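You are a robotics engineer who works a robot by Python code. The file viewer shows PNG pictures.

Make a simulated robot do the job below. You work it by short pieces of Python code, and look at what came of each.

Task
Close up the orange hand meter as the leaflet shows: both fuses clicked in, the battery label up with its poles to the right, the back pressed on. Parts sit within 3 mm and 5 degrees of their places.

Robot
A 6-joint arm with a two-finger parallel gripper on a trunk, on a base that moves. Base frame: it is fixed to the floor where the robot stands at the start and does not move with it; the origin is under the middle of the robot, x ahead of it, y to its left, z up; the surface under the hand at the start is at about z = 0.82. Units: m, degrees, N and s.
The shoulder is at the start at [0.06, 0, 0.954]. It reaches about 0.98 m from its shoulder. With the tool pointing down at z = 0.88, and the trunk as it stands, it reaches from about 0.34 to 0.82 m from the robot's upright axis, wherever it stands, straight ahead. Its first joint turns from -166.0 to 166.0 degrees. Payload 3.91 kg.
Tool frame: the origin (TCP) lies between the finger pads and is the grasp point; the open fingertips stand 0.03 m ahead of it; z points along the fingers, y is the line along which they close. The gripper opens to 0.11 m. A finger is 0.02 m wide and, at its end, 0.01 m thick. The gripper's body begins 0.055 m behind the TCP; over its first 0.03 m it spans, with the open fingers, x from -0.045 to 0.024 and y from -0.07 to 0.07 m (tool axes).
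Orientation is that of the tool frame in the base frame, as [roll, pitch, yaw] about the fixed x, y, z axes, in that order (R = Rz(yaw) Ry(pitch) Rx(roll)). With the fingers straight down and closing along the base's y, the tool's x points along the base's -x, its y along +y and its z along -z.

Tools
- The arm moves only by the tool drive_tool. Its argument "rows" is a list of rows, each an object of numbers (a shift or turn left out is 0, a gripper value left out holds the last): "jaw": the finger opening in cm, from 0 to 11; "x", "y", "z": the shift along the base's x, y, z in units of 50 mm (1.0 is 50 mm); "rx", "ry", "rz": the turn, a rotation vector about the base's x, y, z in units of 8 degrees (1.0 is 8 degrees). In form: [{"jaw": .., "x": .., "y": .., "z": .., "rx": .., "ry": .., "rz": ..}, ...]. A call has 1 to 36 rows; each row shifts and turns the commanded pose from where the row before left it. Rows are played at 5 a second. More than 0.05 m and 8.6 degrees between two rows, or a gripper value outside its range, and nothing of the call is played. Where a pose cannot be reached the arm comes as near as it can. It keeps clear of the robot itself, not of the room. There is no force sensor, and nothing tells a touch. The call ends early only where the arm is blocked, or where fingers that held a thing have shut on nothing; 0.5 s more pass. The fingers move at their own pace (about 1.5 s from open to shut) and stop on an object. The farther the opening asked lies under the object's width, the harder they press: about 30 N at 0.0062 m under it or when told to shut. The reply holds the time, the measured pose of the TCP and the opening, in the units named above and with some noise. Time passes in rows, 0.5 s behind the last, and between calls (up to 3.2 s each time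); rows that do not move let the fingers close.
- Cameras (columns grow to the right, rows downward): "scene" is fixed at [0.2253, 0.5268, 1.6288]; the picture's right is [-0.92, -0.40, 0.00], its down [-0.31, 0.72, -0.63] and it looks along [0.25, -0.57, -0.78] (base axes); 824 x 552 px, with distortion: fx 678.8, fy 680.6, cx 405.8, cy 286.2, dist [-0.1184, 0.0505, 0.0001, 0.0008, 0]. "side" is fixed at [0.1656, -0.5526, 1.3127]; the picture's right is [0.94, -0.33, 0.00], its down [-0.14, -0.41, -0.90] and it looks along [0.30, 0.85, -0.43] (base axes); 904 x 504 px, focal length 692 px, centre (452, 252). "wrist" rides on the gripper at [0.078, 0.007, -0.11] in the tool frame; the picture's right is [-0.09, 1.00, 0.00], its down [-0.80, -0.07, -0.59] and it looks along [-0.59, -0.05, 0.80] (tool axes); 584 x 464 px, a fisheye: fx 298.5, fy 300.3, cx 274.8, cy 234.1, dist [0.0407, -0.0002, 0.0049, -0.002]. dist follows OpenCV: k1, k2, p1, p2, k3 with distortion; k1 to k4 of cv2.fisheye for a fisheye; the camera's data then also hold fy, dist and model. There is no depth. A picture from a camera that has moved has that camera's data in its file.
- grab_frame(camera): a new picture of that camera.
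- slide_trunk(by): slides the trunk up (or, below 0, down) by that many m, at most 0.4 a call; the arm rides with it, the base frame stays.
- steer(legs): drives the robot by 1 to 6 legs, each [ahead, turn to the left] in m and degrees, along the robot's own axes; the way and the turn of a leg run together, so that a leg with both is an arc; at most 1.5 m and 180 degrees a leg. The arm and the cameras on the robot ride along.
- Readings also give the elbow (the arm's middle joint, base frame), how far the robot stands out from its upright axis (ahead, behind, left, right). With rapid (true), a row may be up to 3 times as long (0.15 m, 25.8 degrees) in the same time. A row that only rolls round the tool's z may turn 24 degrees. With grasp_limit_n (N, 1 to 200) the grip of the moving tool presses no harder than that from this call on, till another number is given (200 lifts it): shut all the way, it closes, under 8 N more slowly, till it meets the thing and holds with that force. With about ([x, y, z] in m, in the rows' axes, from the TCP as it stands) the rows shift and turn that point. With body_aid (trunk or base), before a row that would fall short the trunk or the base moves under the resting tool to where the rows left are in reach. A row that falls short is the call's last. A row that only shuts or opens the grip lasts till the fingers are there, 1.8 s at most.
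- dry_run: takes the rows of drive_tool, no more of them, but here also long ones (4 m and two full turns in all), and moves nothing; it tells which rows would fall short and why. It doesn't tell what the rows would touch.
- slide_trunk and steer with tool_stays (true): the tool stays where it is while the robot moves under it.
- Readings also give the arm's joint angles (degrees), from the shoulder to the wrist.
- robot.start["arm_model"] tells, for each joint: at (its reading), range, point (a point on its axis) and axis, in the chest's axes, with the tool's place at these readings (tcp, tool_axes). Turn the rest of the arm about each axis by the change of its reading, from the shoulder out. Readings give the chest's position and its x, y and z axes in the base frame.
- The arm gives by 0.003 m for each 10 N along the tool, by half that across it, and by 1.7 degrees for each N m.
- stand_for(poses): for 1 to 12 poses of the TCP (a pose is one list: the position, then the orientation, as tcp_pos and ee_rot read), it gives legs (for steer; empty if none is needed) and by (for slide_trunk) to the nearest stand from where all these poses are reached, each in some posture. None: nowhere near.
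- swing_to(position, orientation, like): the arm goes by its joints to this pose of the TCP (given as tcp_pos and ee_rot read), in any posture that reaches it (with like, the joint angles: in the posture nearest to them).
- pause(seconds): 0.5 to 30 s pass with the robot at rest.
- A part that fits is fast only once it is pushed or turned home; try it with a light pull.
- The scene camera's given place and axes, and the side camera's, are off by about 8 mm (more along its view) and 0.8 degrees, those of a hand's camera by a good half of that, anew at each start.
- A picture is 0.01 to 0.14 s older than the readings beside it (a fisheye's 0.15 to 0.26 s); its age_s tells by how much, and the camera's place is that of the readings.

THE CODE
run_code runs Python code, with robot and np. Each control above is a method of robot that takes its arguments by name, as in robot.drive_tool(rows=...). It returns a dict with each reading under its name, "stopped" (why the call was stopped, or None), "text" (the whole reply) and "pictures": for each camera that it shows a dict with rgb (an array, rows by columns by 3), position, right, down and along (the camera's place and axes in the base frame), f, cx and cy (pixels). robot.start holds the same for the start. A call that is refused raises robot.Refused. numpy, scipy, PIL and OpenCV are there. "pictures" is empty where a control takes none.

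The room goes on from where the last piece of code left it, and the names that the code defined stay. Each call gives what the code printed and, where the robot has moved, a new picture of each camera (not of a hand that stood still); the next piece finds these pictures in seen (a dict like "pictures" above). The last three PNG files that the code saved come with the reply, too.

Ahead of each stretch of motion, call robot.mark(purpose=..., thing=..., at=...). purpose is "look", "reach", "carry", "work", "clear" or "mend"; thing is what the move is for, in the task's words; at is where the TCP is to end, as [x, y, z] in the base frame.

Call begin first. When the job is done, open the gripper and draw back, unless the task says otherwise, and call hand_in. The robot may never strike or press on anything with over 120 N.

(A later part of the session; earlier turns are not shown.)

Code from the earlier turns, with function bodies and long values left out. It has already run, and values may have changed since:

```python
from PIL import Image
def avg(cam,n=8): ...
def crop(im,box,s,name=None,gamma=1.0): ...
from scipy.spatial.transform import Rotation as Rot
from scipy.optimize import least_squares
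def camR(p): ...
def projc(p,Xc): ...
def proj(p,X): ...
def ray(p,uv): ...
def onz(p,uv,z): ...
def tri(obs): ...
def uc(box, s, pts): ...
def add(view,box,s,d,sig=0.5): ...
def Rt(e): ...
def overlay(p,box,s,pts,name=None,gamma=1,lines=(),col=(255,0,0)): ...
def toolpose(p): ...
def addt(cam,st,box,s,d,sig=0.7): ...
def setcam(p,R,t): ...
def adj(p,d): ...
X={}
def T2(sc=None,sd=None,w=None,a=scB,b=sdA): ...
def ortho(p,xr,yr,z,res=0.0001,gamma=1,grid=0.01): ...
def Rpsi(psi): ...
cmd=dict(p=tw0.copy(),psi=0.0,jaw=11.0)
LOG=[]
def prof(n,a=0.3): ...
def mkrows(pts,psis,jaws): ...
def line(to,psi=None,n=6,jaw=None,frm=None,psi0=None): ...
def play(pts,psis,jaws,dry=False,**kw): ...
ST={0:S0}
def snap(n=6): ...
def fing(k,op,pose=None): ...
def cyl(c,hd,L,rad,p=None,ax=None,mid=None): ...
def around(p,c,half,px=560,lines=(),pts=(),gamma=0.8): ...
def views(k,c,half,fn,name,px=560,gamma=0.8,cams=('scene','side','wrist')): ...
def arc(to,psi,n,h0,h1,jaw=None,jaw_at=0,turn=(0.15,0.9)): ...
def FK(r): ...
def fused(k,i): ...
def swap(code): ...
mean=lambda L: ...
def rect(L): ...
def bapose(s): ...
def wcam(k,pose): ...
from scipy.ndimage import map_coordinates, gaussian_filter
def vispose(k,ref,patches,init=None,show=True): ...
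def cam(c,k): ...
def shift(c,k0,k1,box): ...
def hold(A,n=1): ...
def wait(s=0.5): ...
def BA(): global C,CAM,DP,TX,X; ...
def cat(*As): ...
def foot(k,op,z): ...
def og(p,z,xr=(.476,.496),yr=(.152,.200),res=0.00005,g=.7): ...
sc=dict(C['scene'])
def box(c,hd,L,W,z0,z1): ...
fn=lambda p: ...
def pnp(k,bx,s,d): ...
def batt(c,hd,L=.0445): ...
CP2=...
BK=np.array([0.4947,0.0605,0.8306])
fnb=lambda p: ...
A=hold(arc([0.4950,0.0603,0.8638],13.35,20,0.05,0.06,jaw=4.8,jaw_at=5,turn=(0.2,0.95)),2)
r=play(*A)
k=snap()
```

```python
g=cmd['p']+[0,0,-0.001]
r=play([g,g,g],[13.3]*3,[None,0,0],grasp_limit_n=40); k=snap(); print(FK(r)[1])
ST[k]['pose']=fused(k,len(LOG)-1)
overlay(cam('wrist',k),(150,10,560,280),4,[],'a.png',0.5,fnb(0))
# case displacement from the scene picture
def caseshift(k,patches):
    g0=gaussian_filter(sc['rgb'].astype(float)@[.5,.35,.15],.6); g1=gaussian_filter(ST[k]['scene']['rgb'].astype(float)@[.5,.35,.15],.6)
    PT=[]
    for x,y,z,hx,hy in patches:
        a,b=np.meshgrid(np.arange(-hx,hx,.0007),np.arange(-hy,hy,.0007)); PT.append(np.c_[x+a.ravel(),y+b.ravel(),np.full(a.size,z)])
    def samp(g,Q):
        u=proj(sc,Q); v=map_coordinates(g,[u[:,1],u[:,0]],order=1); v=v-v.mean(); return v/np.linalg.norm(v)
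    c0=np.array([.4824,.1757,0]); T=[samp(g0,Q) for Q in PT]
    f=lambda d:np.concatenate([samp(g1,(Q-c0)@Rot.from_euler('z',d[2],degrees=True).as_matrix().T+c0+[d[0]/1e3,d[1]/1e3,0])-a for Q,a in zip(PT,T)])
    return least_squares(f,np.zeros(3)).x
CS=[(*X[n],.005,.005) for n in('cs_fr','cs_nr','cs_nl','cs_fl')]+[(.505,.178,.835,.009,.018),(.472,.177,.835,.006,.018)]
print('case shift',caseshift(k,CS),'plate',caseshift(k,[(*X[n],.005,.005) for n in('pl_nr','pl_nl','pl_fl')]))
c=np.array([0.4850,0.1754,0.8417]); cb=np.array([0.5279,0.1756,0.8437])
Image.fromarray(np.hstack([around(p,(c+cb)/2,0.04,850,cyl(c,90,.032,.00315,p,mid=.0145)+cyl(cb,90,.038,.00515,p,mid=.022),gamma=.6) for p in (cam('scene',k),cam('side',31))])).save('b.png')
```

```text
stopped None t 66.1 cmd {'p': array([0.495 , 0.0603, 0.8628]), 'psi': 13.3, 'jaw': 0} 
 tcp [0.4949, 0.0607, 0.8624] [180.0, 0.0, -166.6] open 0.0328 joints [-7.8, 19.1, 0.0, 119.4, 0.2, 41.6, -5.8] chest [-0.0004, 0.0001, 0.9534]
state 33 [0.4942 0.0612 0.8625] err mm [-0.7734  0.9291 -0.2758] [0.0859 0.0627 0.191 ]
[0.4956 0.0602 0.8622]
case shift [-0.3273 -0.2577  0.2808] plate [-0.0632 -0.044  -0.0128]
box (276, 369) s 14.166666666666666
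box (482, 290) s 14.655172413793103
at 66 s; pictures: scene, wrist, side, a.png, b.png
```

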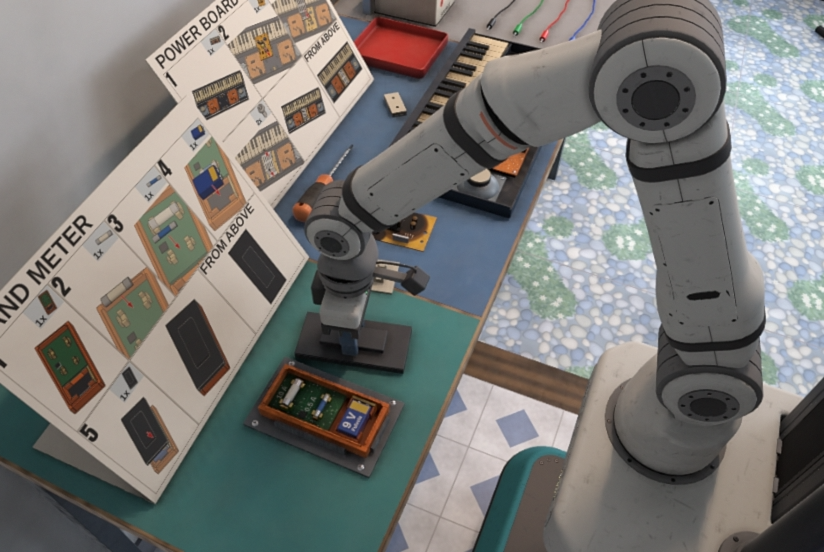

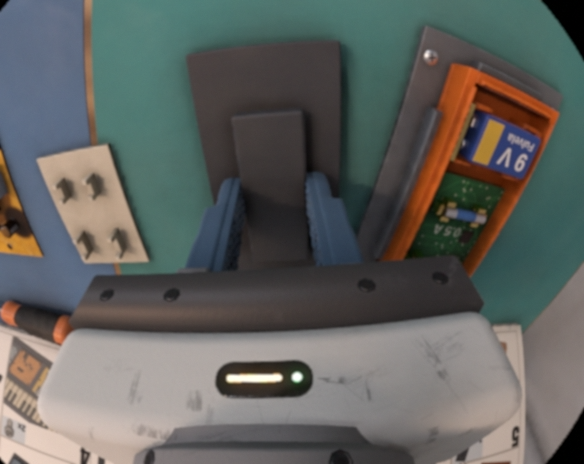

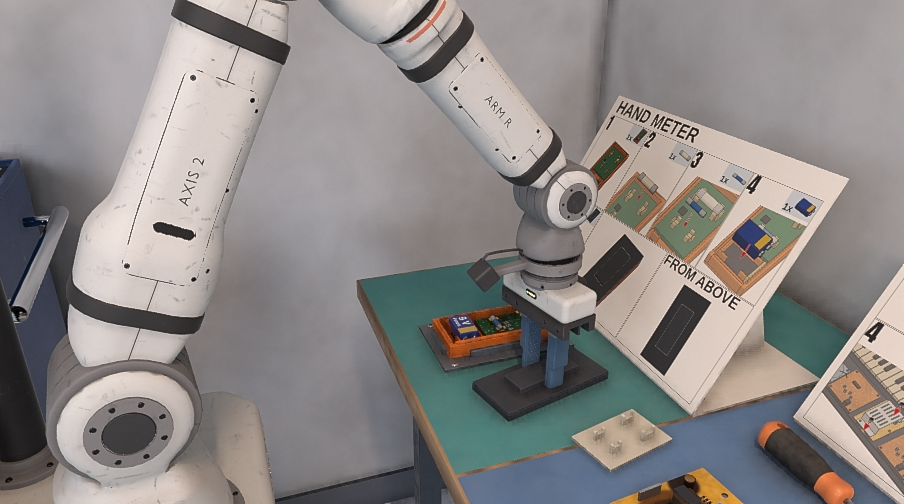

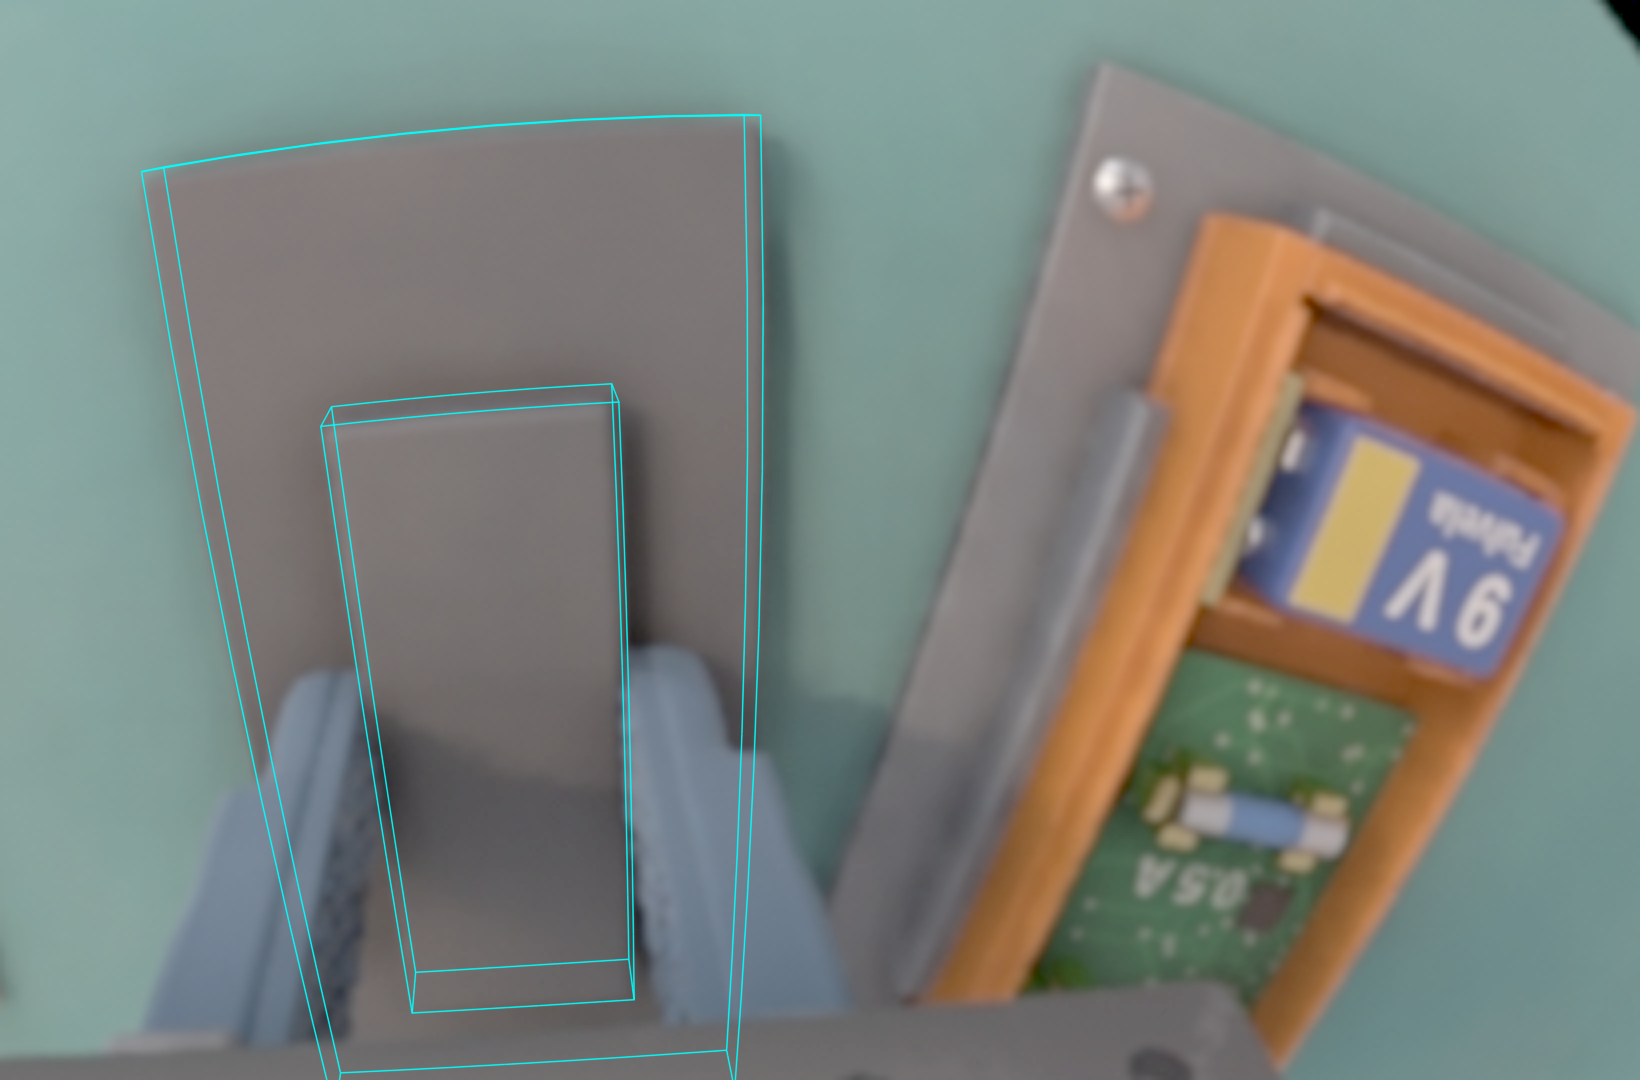

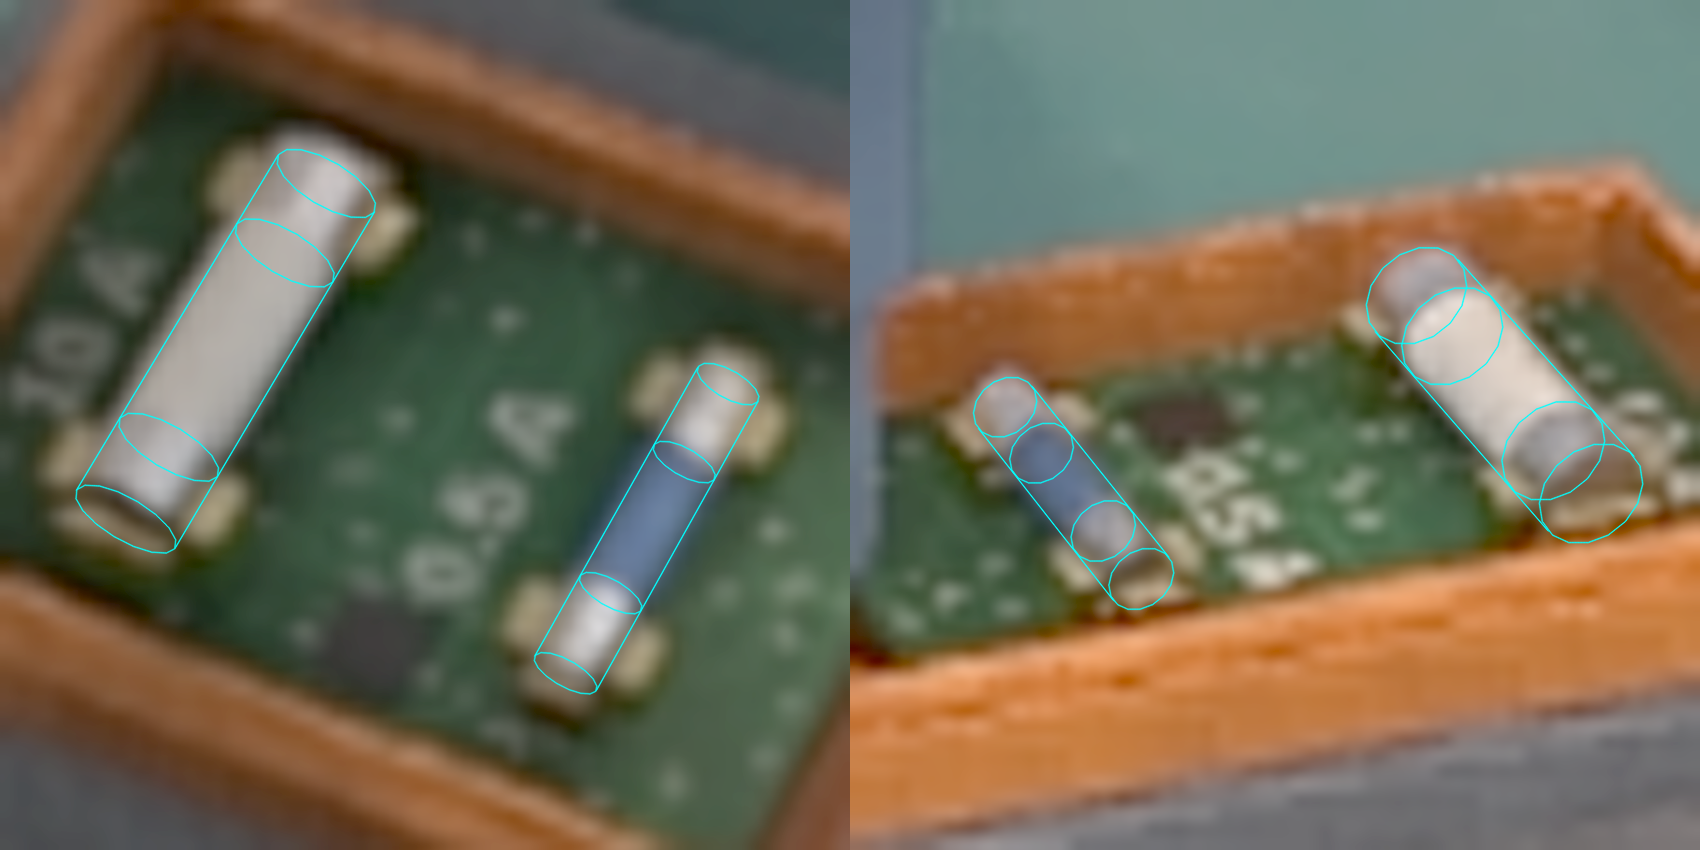

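```python
robot.mark(purpose='carry',thing='back',at=[0.4822,0.1755,0.886])
A=hold(arc([0.4824,0.1752,0.8965],0.2,12,0.07,0.02),3)
print(np.c_[np.array(A[0]),A[1]])
r=play(*A); k=snap(); print(FK(r)[1])
ST[k]['pose']=fused(k,len(LOG)-1)
print('slip',shift('wrist',33,k,(180,35,350,125)))
CC=np.array([0.4821,0.1755,0.844])
def cover(c,hd,zb): return box(c,hd,.152,.071,zb,zb+.0101)+box(c,hd,.089,.034,zb+.0101,zb+.0197)
views(k,CC+[0,0,.008],0.092,lambda p:cover(CC,.28,.854),'a.png',gamma=.55,px=850,cams=('scene','side'))
views(k,CC+[0,0,.008],0.092,lambda p:[],'b.png',gamma=.55,px=850,cams=('scene','side'))
overlay(cam('wrist',k),(140,0,400,200),6,[X['pl_nr'],X['pl_nl'],X['sc_nr'],X['sc_nl']],'c.png',0.55,cover(CC,.28,.854));
```

```text
[[ 0.495   0.0603  0.8659 13.3   ]
 [ 0.495   0.0605  0.8748 13.3   ]
 [ 0.4948  0.062   0.8885 12.5881]
 [ 0.494   0.0697  0.9037 10.9611]
 [ 0.4922  0.0855  0.9133  9.2767]
 [ 0.4902  0.1039  0.917   7.5922]
 [ 0.4882  0.1227  0.9175  5.9078]
 [ 0.4861  0.1413  0.9159  4.2233]
 [ 0.4843  0.1581  0.9124  2.5389]
 [ 0.4829  0.1706  0.9069  0.9119]
 [ 0.4824  0.1751  0.8996  0.2   ]
 [ 0.4824  0.1752  0.8965  0.2   ]
 [ 0.4824  0.1752  0.8965  0.2   ]
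 [ 0.4824  0.1752  0.8965  0.2   ]
 [ 0.4824  0.1752  0.8965  0.2   ]]
stopped None t 69.2 cmd {'p': array([0.4824, 0.1752, 0.8965]), 'psi': np.float64(0.1999999999999993), 'jaw': 0} 
 tcp [0.483, 0.1739, 0.8958] [179.7, 0.2, -179.7] open 0.0328 joints [-22.3, 17.8, 0.0, 114.8, 0.3, 47.2, 21.8] chest [-0.0003, 0.0001, 0.9534]
state 34 [0.4824 0.1748 0.8963] err mm [-0.0254 -0.4143 -0.152 ] [ 0.2486 -0.1353  0.0074]
[0.4825 0.1741 0.8953]
slip [2.1883 0.6606]
box (251, 331) s 5.985915492957746
box (425, 247) s 6.159420289855072
box (251, 331) s 5.985915492957746
box (425, 247) s 6.159420289855072
at 69 s; pictures: scene, wrist, side, a.png, b.png, c.png
```

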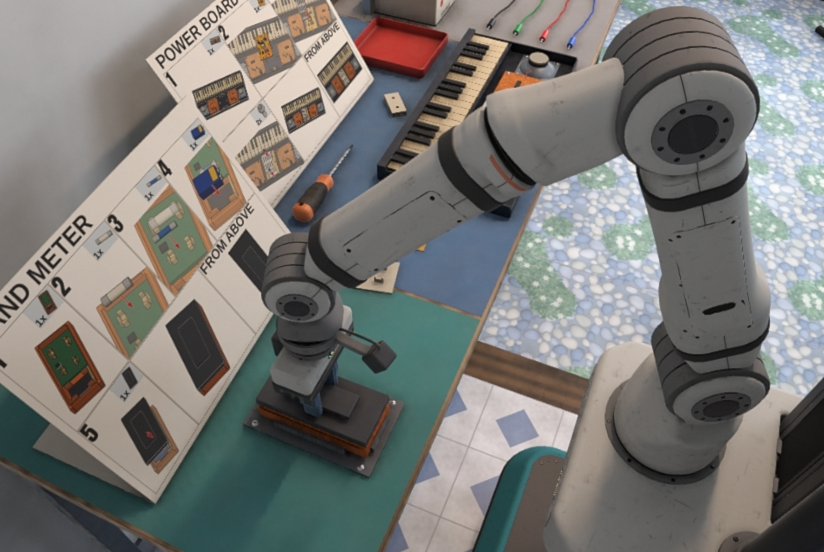

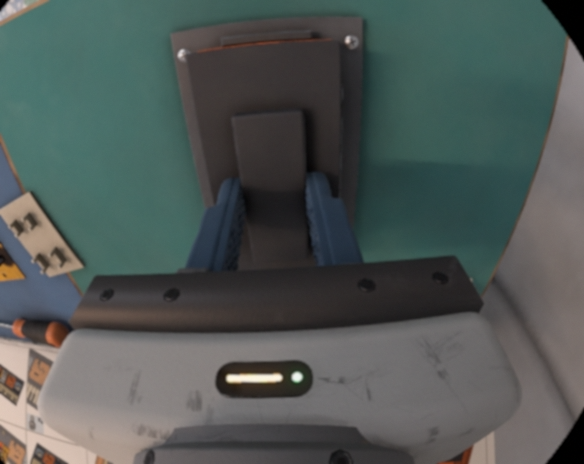

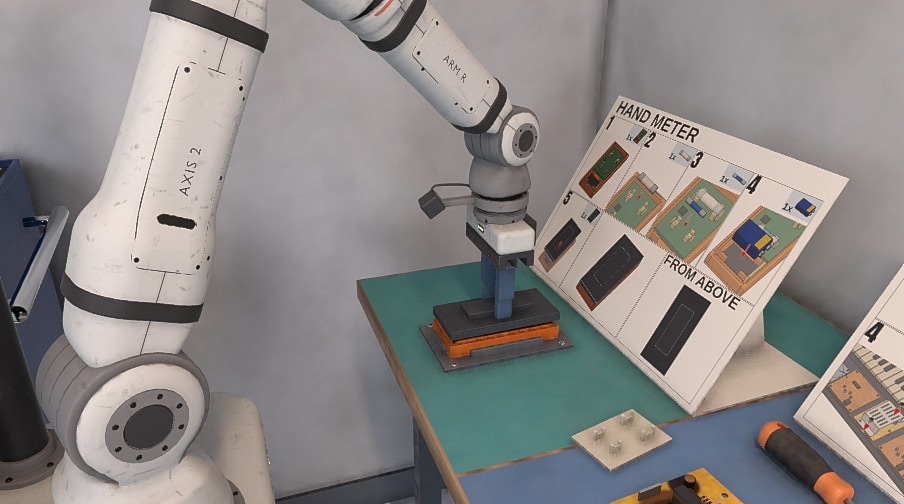

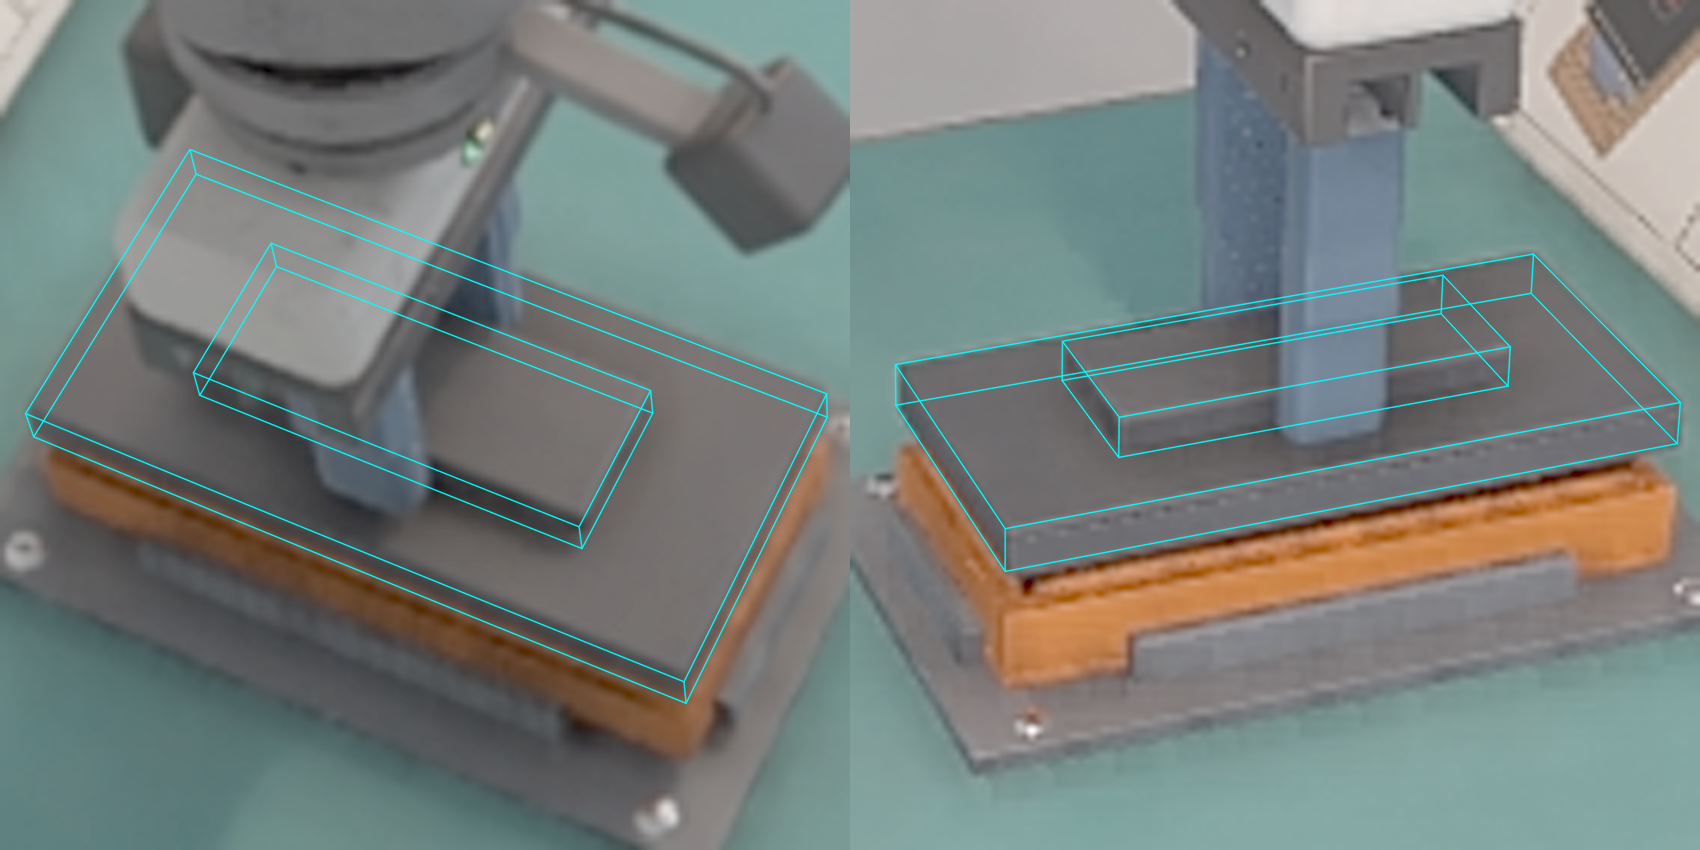

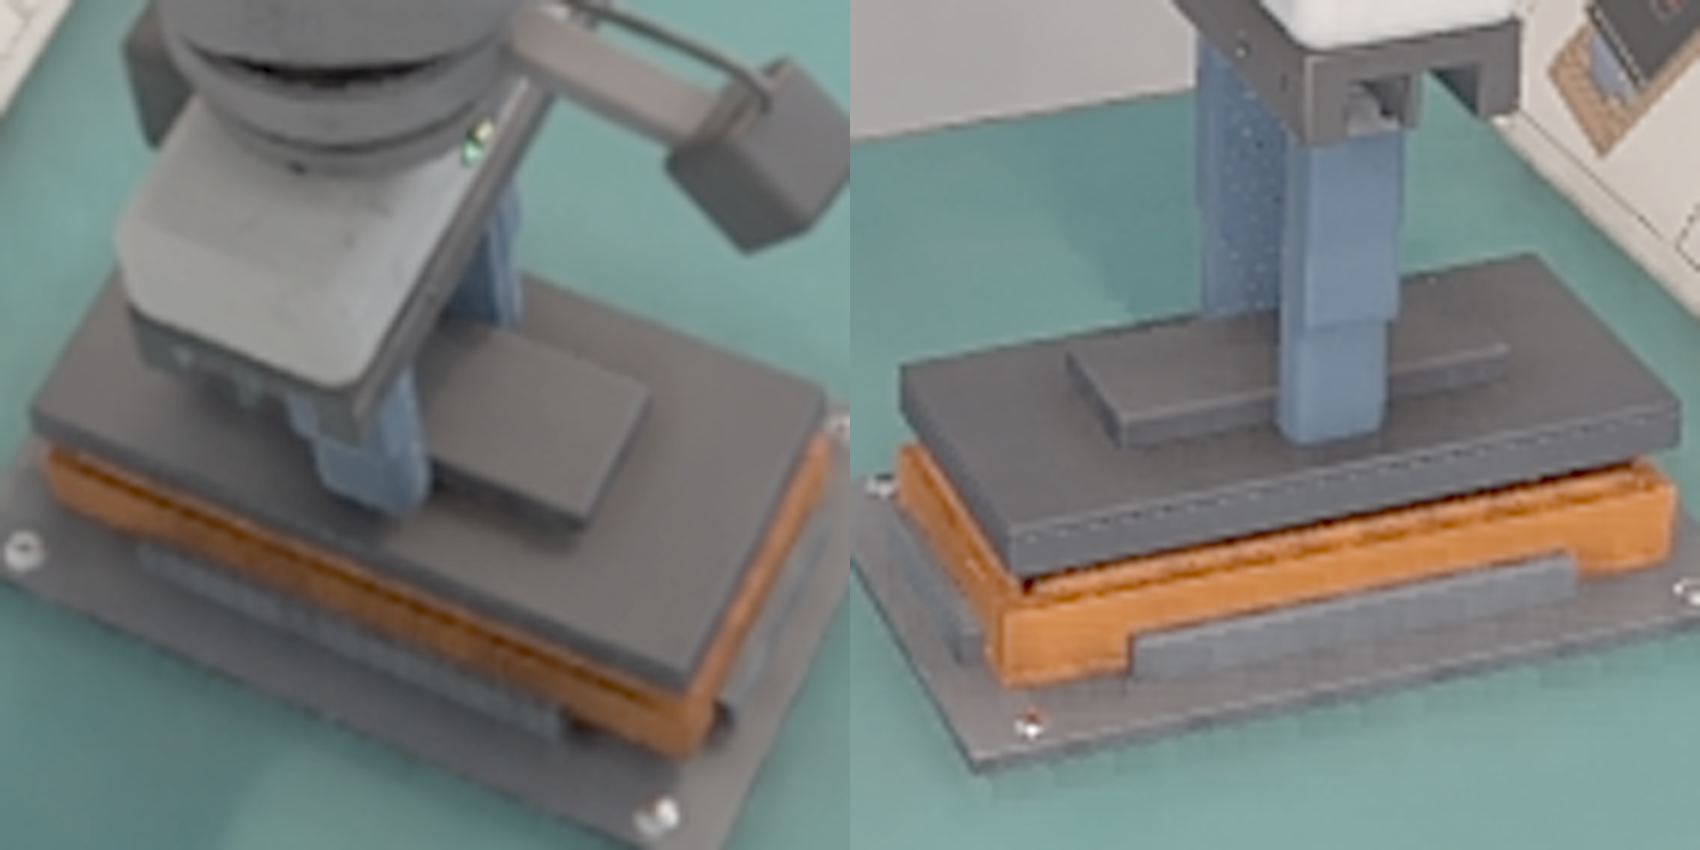

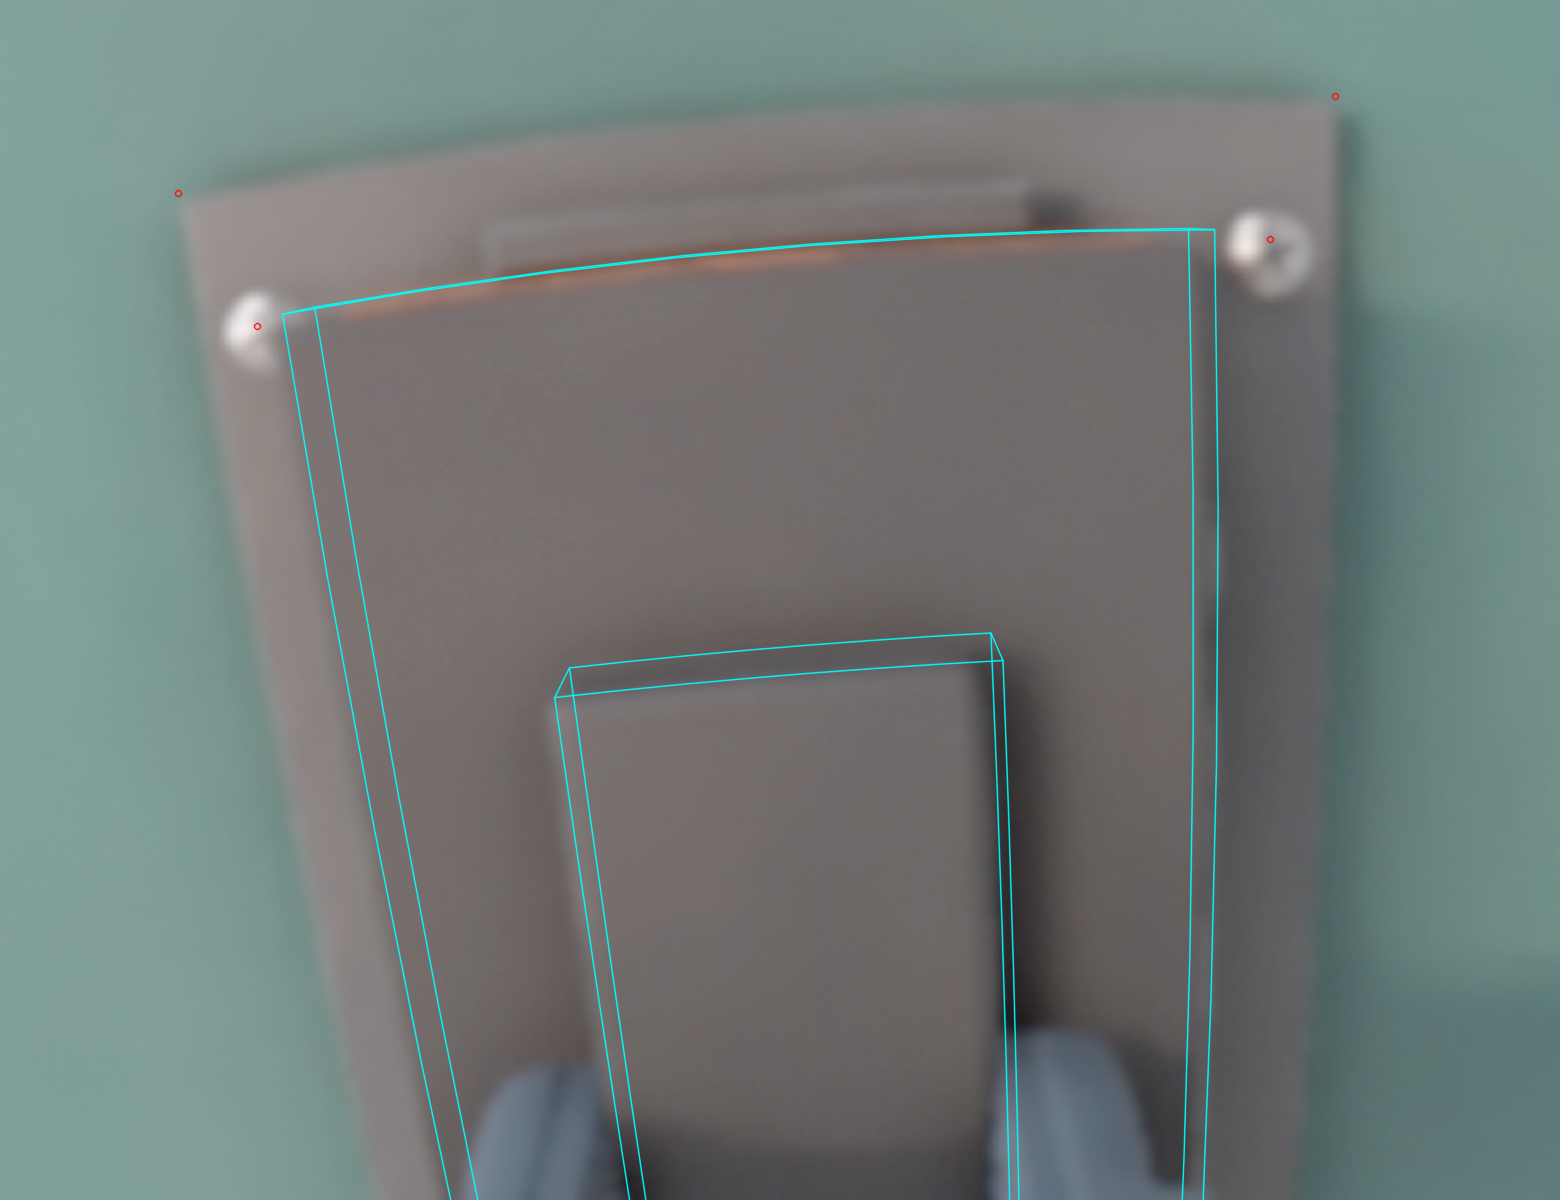

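```python
def corner(q,n,L,W):
    a=np.radians(q[3]); u=(1 if n[0]=='f' else -1)*L/2; v=(1 if n[1]=='l' else -1)*W/2
    return np.array([q[0]+u*np.cos(a)-v*np.sin(a),q[1]+u*np.sin(a)+v*np.cos(a),q[2]])
def fitrect(obs,q0):
    f=lambda q:np.concatenate([proj(C[c],corner(q,n,q[4],q[5]))[0]-uc(*b,uv) for c,b,d in obs for n,uv in d.items()])
    o=least_squares(f,q0,x_scale=[1e-3]*3+[1,1e-3,1e-3]); print(o.x,np.sqrt((o.fun**2).mean())); return o.x
sb=((251,331),5.9859); db=((425,247),6.1594)
fitrect([('scene',sb,dict(fl=(31,408),nl=(684,673),nr=(826,392))),('side',db,dict(nl=(50,367),nr=(158,531),fr=(829,402),fl=(684,253)))],[.482,.175,.864,0,.152,.071])
fitrect([('scene',sb,dict(fl=(43,461),nl=(688,727))),('side',db,dict(nl=(48,447),nr=(156,614),fr=(827,487)))],[.482,.175,.844,0,.152,.071])
R,t=pnp(34,(140,0),6,dict(pl_nr=(180,204),pl_nl=(1338,104),sc_nr=(261,333),sc_nl=(1272,252)))
p=wcam(34,(R,t)); print(onz(p,uc((140,0),6,[(276,326),(1200,238)]),.864),onz(p,uc((140,0),6,[(548,708),(982,668),(600,1070),(995,1030)]),.8737))
```

```text
[0.4821 0.1746 0.8642 0.3503 0.1511 0.0699] 0.21318229429866548
[0.4822 0.1753 0.8434 0.2268 0.1519 0.0715] 0.2472257590496542
pnp [0.4816 0.1741 0.8956] [-0.8253 -1.1301 -0.8805] [ 0.2734 -0.1452  0.0937] rms 0.2853373429521813
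[[0.4062 0.1388 0.864 ]
 [0.4056 0.2093 0.864 ]] [[0.4375 0.1575 0.8737]
 [0.437  0.1905 0.8737]
 [0.4686 0.1575 0.8737]
 [0.4674 0.1906 0.8737]]
at 69 s; pictures: none, as the robot has not moved
```

```python
tg=np.array([0.4824,0.1761,0.8880]); pts,ps,js=line(tg,0.15,5)
for i,f in enumerate((.6,1,1,1,1)): pts[i][:2]=cmd['p'][:2]+(tg[:2]-cmd['p'][:2])*f
ST[34]['pose']=(R,t)
r=play(*hold((pts,ps,js),2)); k=snap(); print(FK(r)[1])
PP2=[(*X['pl_nr'],.006,.006),(*X['pl_nl'],.006,.006),(X['sc_nl'][0],X['sc_nl'][1]+.003,X['sc_nl'][2],.006,.004),(*onz(cam('wrist',34),(25,222),.8235)[0],.015,.02)]
R,t=vispose(k,34,PP2); print('moved',(t-ST[34]['pose'][1])*1000)
views(k,CC+[0,0,.008],0.092,lambda p:[],'b.png',gamma=.55,px=850,cams=('scene','side'))
```

```text
stopped None t 70.7 cmd {'p': array([0.4824, 0.1761, 0.888 ]), 'psi': np.float64(0.15), 'jaw': 0} 
 tcp [0.4826, 0.1756, 0.8876] [179.7, 0.1, -179.7] open 0.0328 joints [-22.4, 18.5, 0.0, 115.3, 0.3, 46.0, 21.9] chest [-0.0003, 0.0002, 0.9535]
state 35 [0.4812 0.1746 0.8868] err mm [-1.226  -1.5342 -1.1858] [ 0.1875 -0.1789  0.2024]
[0.482  0.1747 0.8873]
vis [0.4814 0.1753 0.8876] err mm [-0.9626 -0.7851 -0.4306] rot [ 0.3287 -0.0752  0.1653] d [-0.4887  0.3995  0.3244  1.2768  0.9367 -0.0206] ncc [0.9952 0.9917 0.9917 0.997 ]
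moved [-0.1373  1.2451 -8.0501]
box (251, 331) s 5.985915492957746
box (425, 247) s 6.159420289855072
at 71 s; pictures: scene, wrist, side, b.png
```

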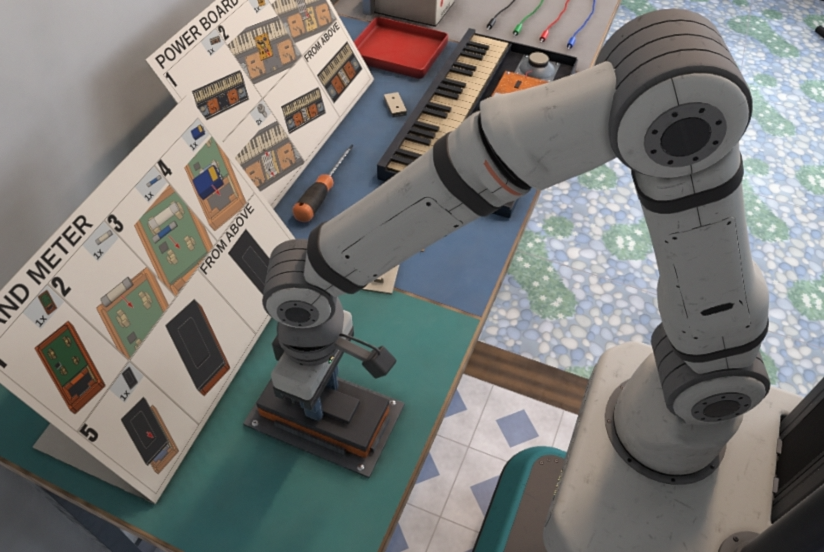

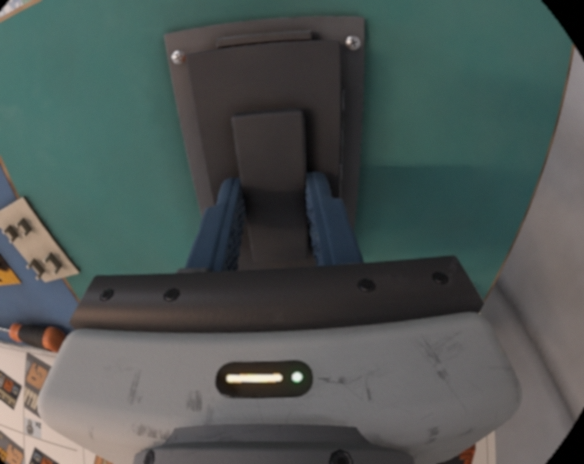

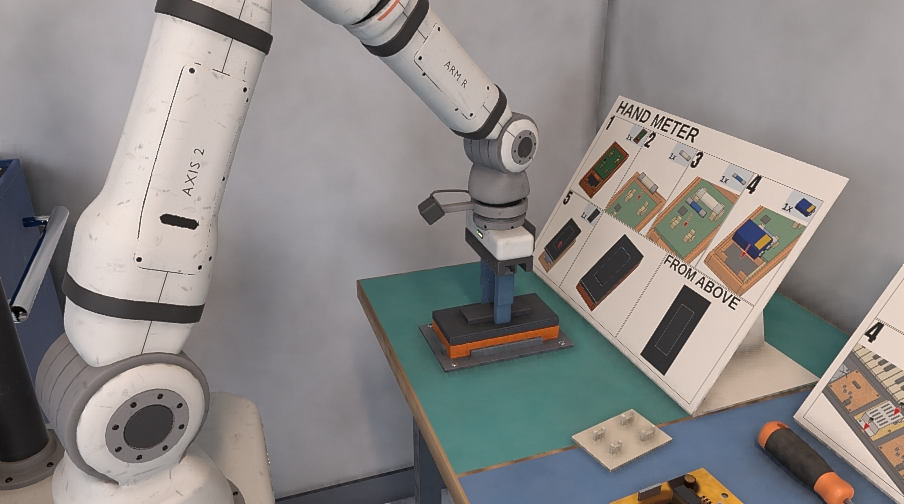

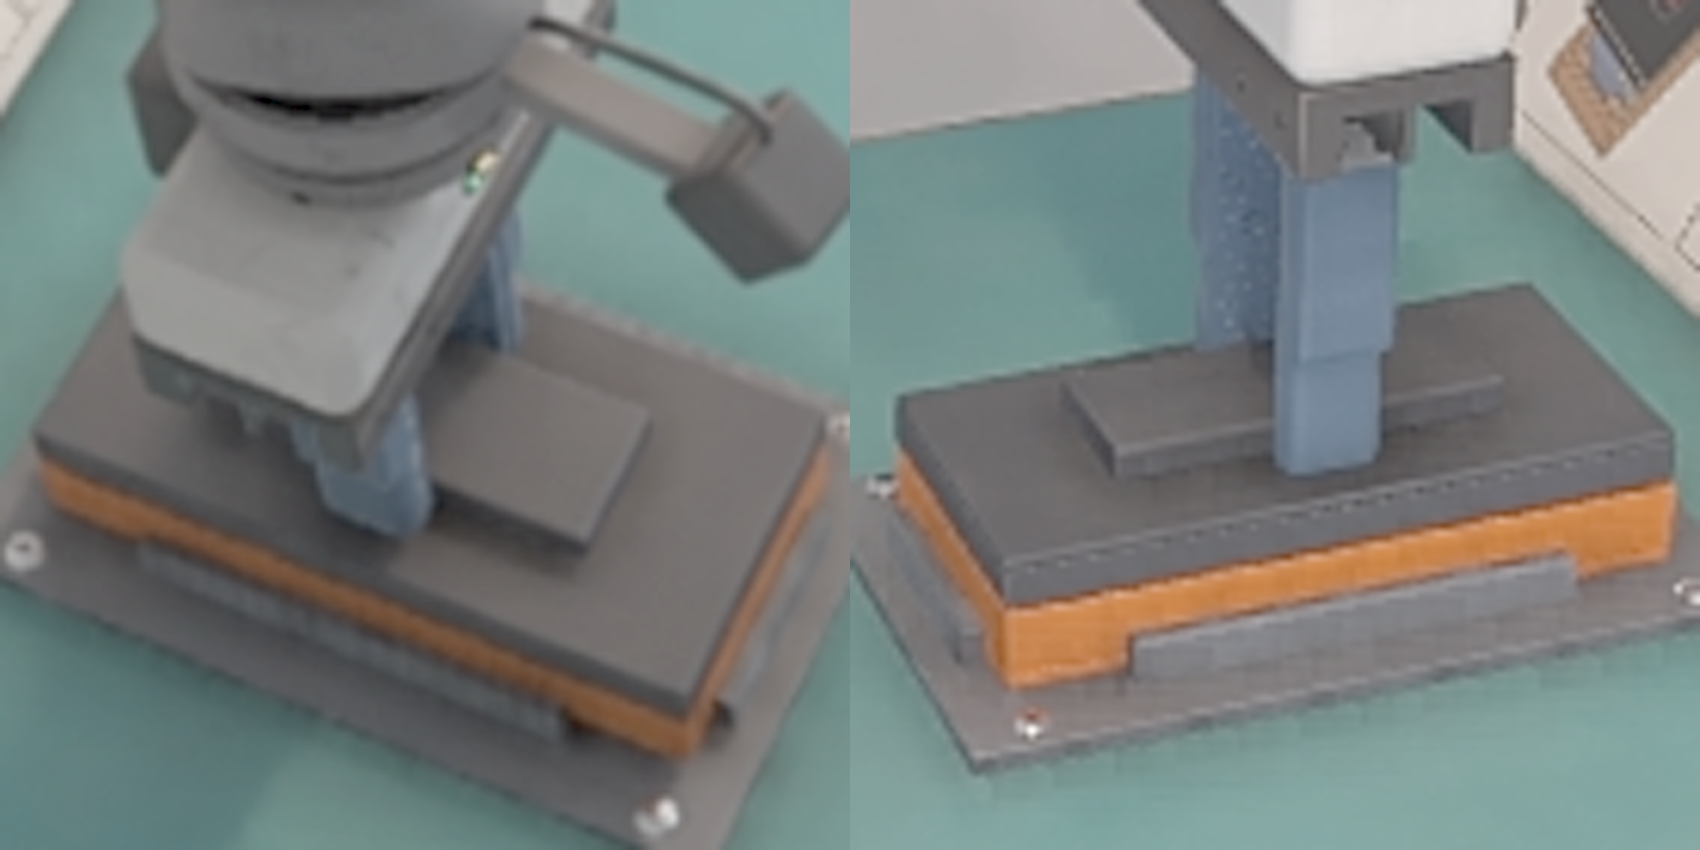

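```python
robot.mark(purpose='work',thing='back',at=[0.4822,0.1755,0.885])
r=play(*hold(line([0.4825,0.1760,0.8768],0.15,7),2)); k=snap(); print(FK(r)[1])
R,t=vispose(k,34,PP2); print('moved',(t-ST[34]['pose'][1])*1000,'slip',shift('wrist',35,k,(225,100,315,150)))
views(k,CC+[0,0,.008],0.092,lambda p:[],'b.png',gamma=.55,px=850,cams=('scene','side'))
for nm,b in (('near',(428,300,462,330)),('far',(525,288,565,322))): print(nm,shift('side',35,k,b))
```

```text
stopped None t 72.6 cmd {'p': array([0.4825, 0.176 , 0.8768]), 'psi': np.float64(0.15), 'jaw': 0} 
 tcp [0.4818, 0.1749, 0.8862] [179.9, 0.1, -179.6] open 0.0328 joints [-22.5, 19.0, 0.0, 114.9, 0.1, 46.1, 22.1] chest [-0.0001, -0.001, 0.9526]
state 36 [0.4816 0.1749 0.8864] err mm [-0.9024 -1.1389  9.612 ] [ 0.0735 -0.0948  0.066 ]
[0.4838 0.1758 0.8844]
vis [0.4817 0.1753 0.8864] err mm [-0.7937 -0.6964  9.6086] rot [0.1797 0.0195 0.1518] d [-1.0333 -0.0398  1.0385  1.7178  1.3437 -0.2696] ncc [0.9953 0.9934 0.9882 0.9969]
moved [ 0.1316  1.2337 -9.2109] slip [-0.0455  0.1027]
box (251, 331) s 5.985915492957746
box (425, 247) s 6.159420289855072
near [0.2252 0.5478]
far [0.3673 0.6543]
at 73 s; pictures: scene, wrist, side, b.png
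```

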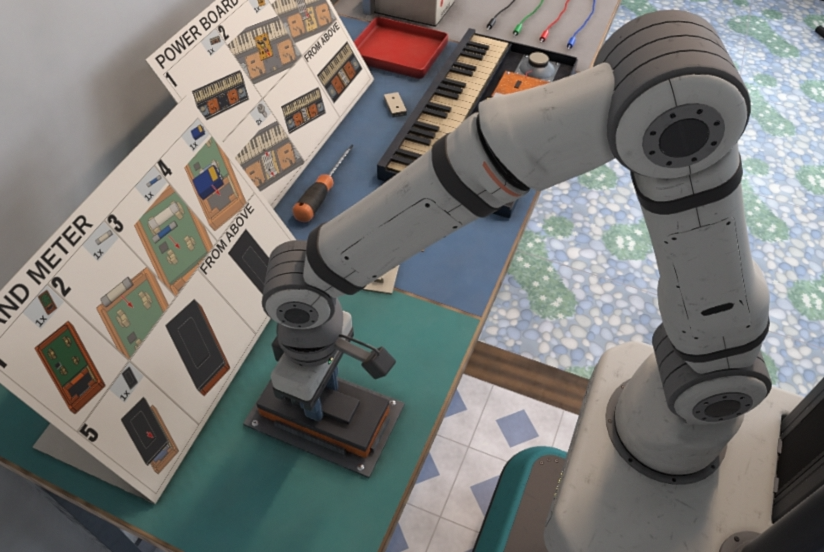

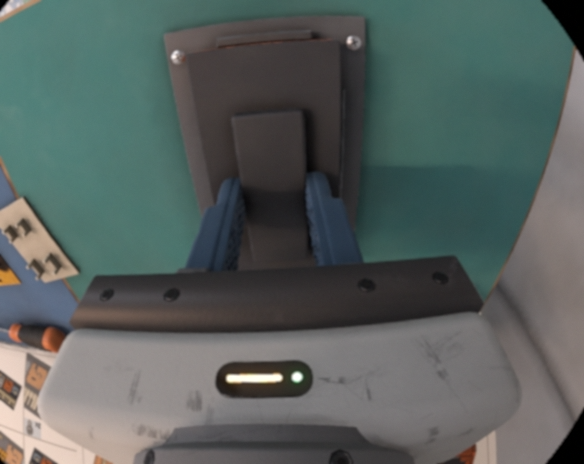

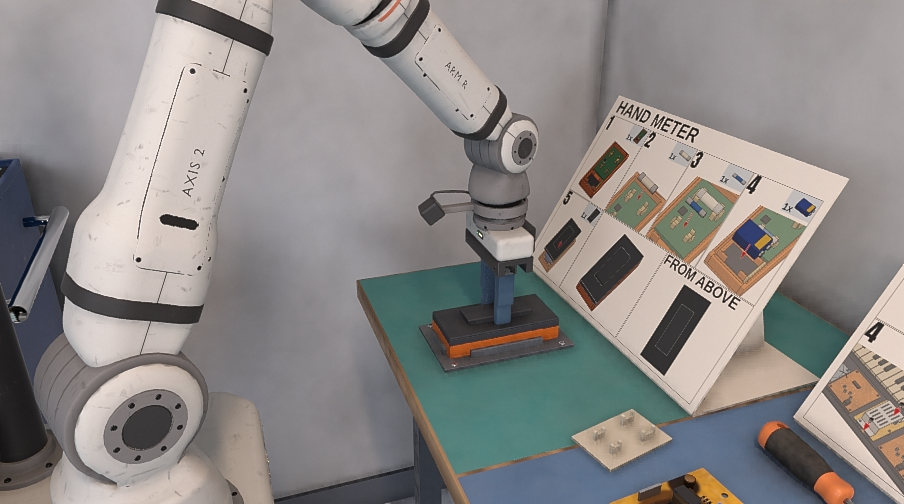

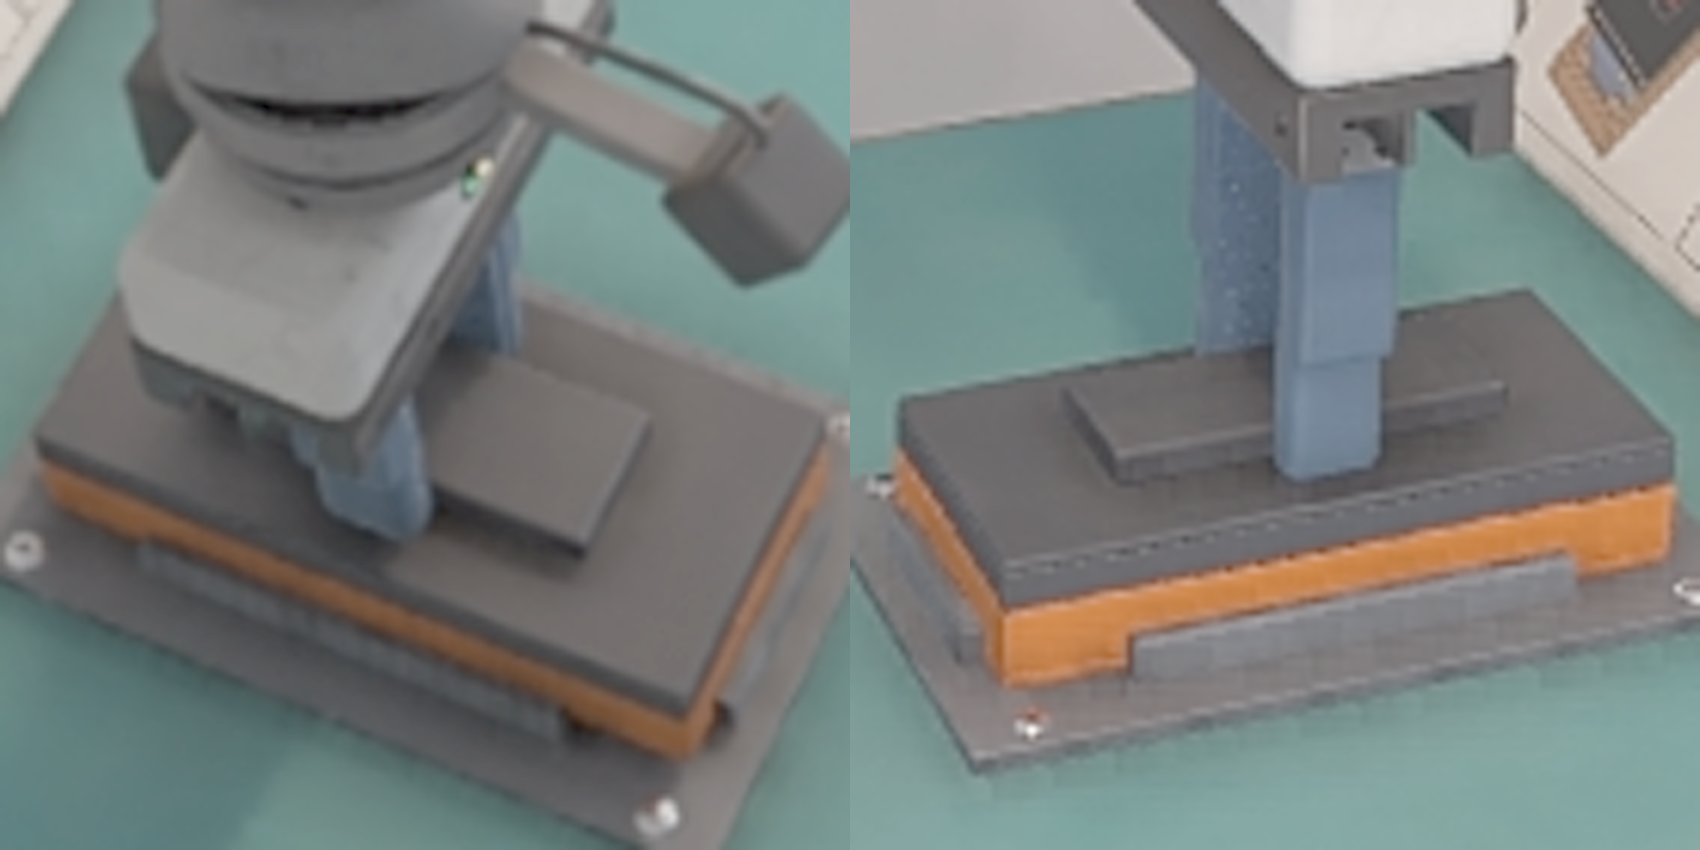

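```python
r=play(*hold(line([0.4824,0.1760,0.8898],0.15,4),3)); k=snap(); print(FK(r)[1])
R,t=vispose(k,34,PP2); print('moved',(t-ST[36]['pose'][1])*1000,'slip',shift('wrist',36,k,(225,100,315,150)))
Image.fromarray(np.vstack([crop(ST[j]['side']['rgb'],(420,290,580,368),9,None,.6) for j in (36,k)])).save('b.png')
for nm,b in (('near',(428,300,462,316)),('far',(525,288,565,318)),('case near bottom',(444,351,468,361)),('case far bottom',(545,331,562,343))): print(nm,shift('side',36,k,b))
for j in (36,k):
    im=ST[j]['side']['rgb'].astype(float); o=im[...,0]-im[...,2]
    print(j,np.round(o[340:362,454:464].mean(1)).astype(int),np.round(o[321:343,547:555].mean(1)).astype(int))
```

```text
stopped None t 74.1 cmd {'p': array([0.4824, 0.176 , 0.8898]), 'psi': np.float64(0.15), 'jaw': 0} 
 tcp [0.4827, 0.1752, 0.8878] [179.9, 0.1, -179.6] open 0.0328 joints [-22.5, 18.6, 0.0, 115.0, 0.2, 46.4, 22.0] chest [0.001, 0.0001, 0.9535]
state 37 [0.482  0.1762 0.8893] err mm [-0.4235  0.2304 -0.5427] [0.0094 0.0245 0.1341]
[0.4824 0.1755 0.888 ]
vis [0.4818 0.1753 0.8886] err mm [-0.5615 -0.7073 -1.1846] rot [0.2171 0.0769 0.1524] d [-0.542  -0.3278  0.3406  2.3512  1.4936 -0.8386] ncc [0.9936 0.9927 0.9933 0.9938]
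moved [ 0.1322 -0.0109  2.2067] slip [-0.0121 -0.0277]
near [-0.0807 -1.4554]
far [-0.733  -0.9784]
case near bottom [-0.694 -1.207]
case far bottom [ 0.0758 -0.9577]
36 [ -3  -3   1  20  59 105 136 146 146 144 141 138 134 129 125 117  97  61  29  12  10  14] [ -3  -4  -4  -2  10  42  91 129 144 147 146 144 142 140 137 132 120  91  52  23  11   9]
37 [ -2   8  38  85 125 144 147 146 145 143 141 137 132 125 112  84  47  20  10   8   9  12] [ -4  -4   2  27  73 119 143 148 148 147 147 146 145 143 138 121  85  43  17   8   8   8]
at 74 s; pictures: scene, wrist, side, b.png
```

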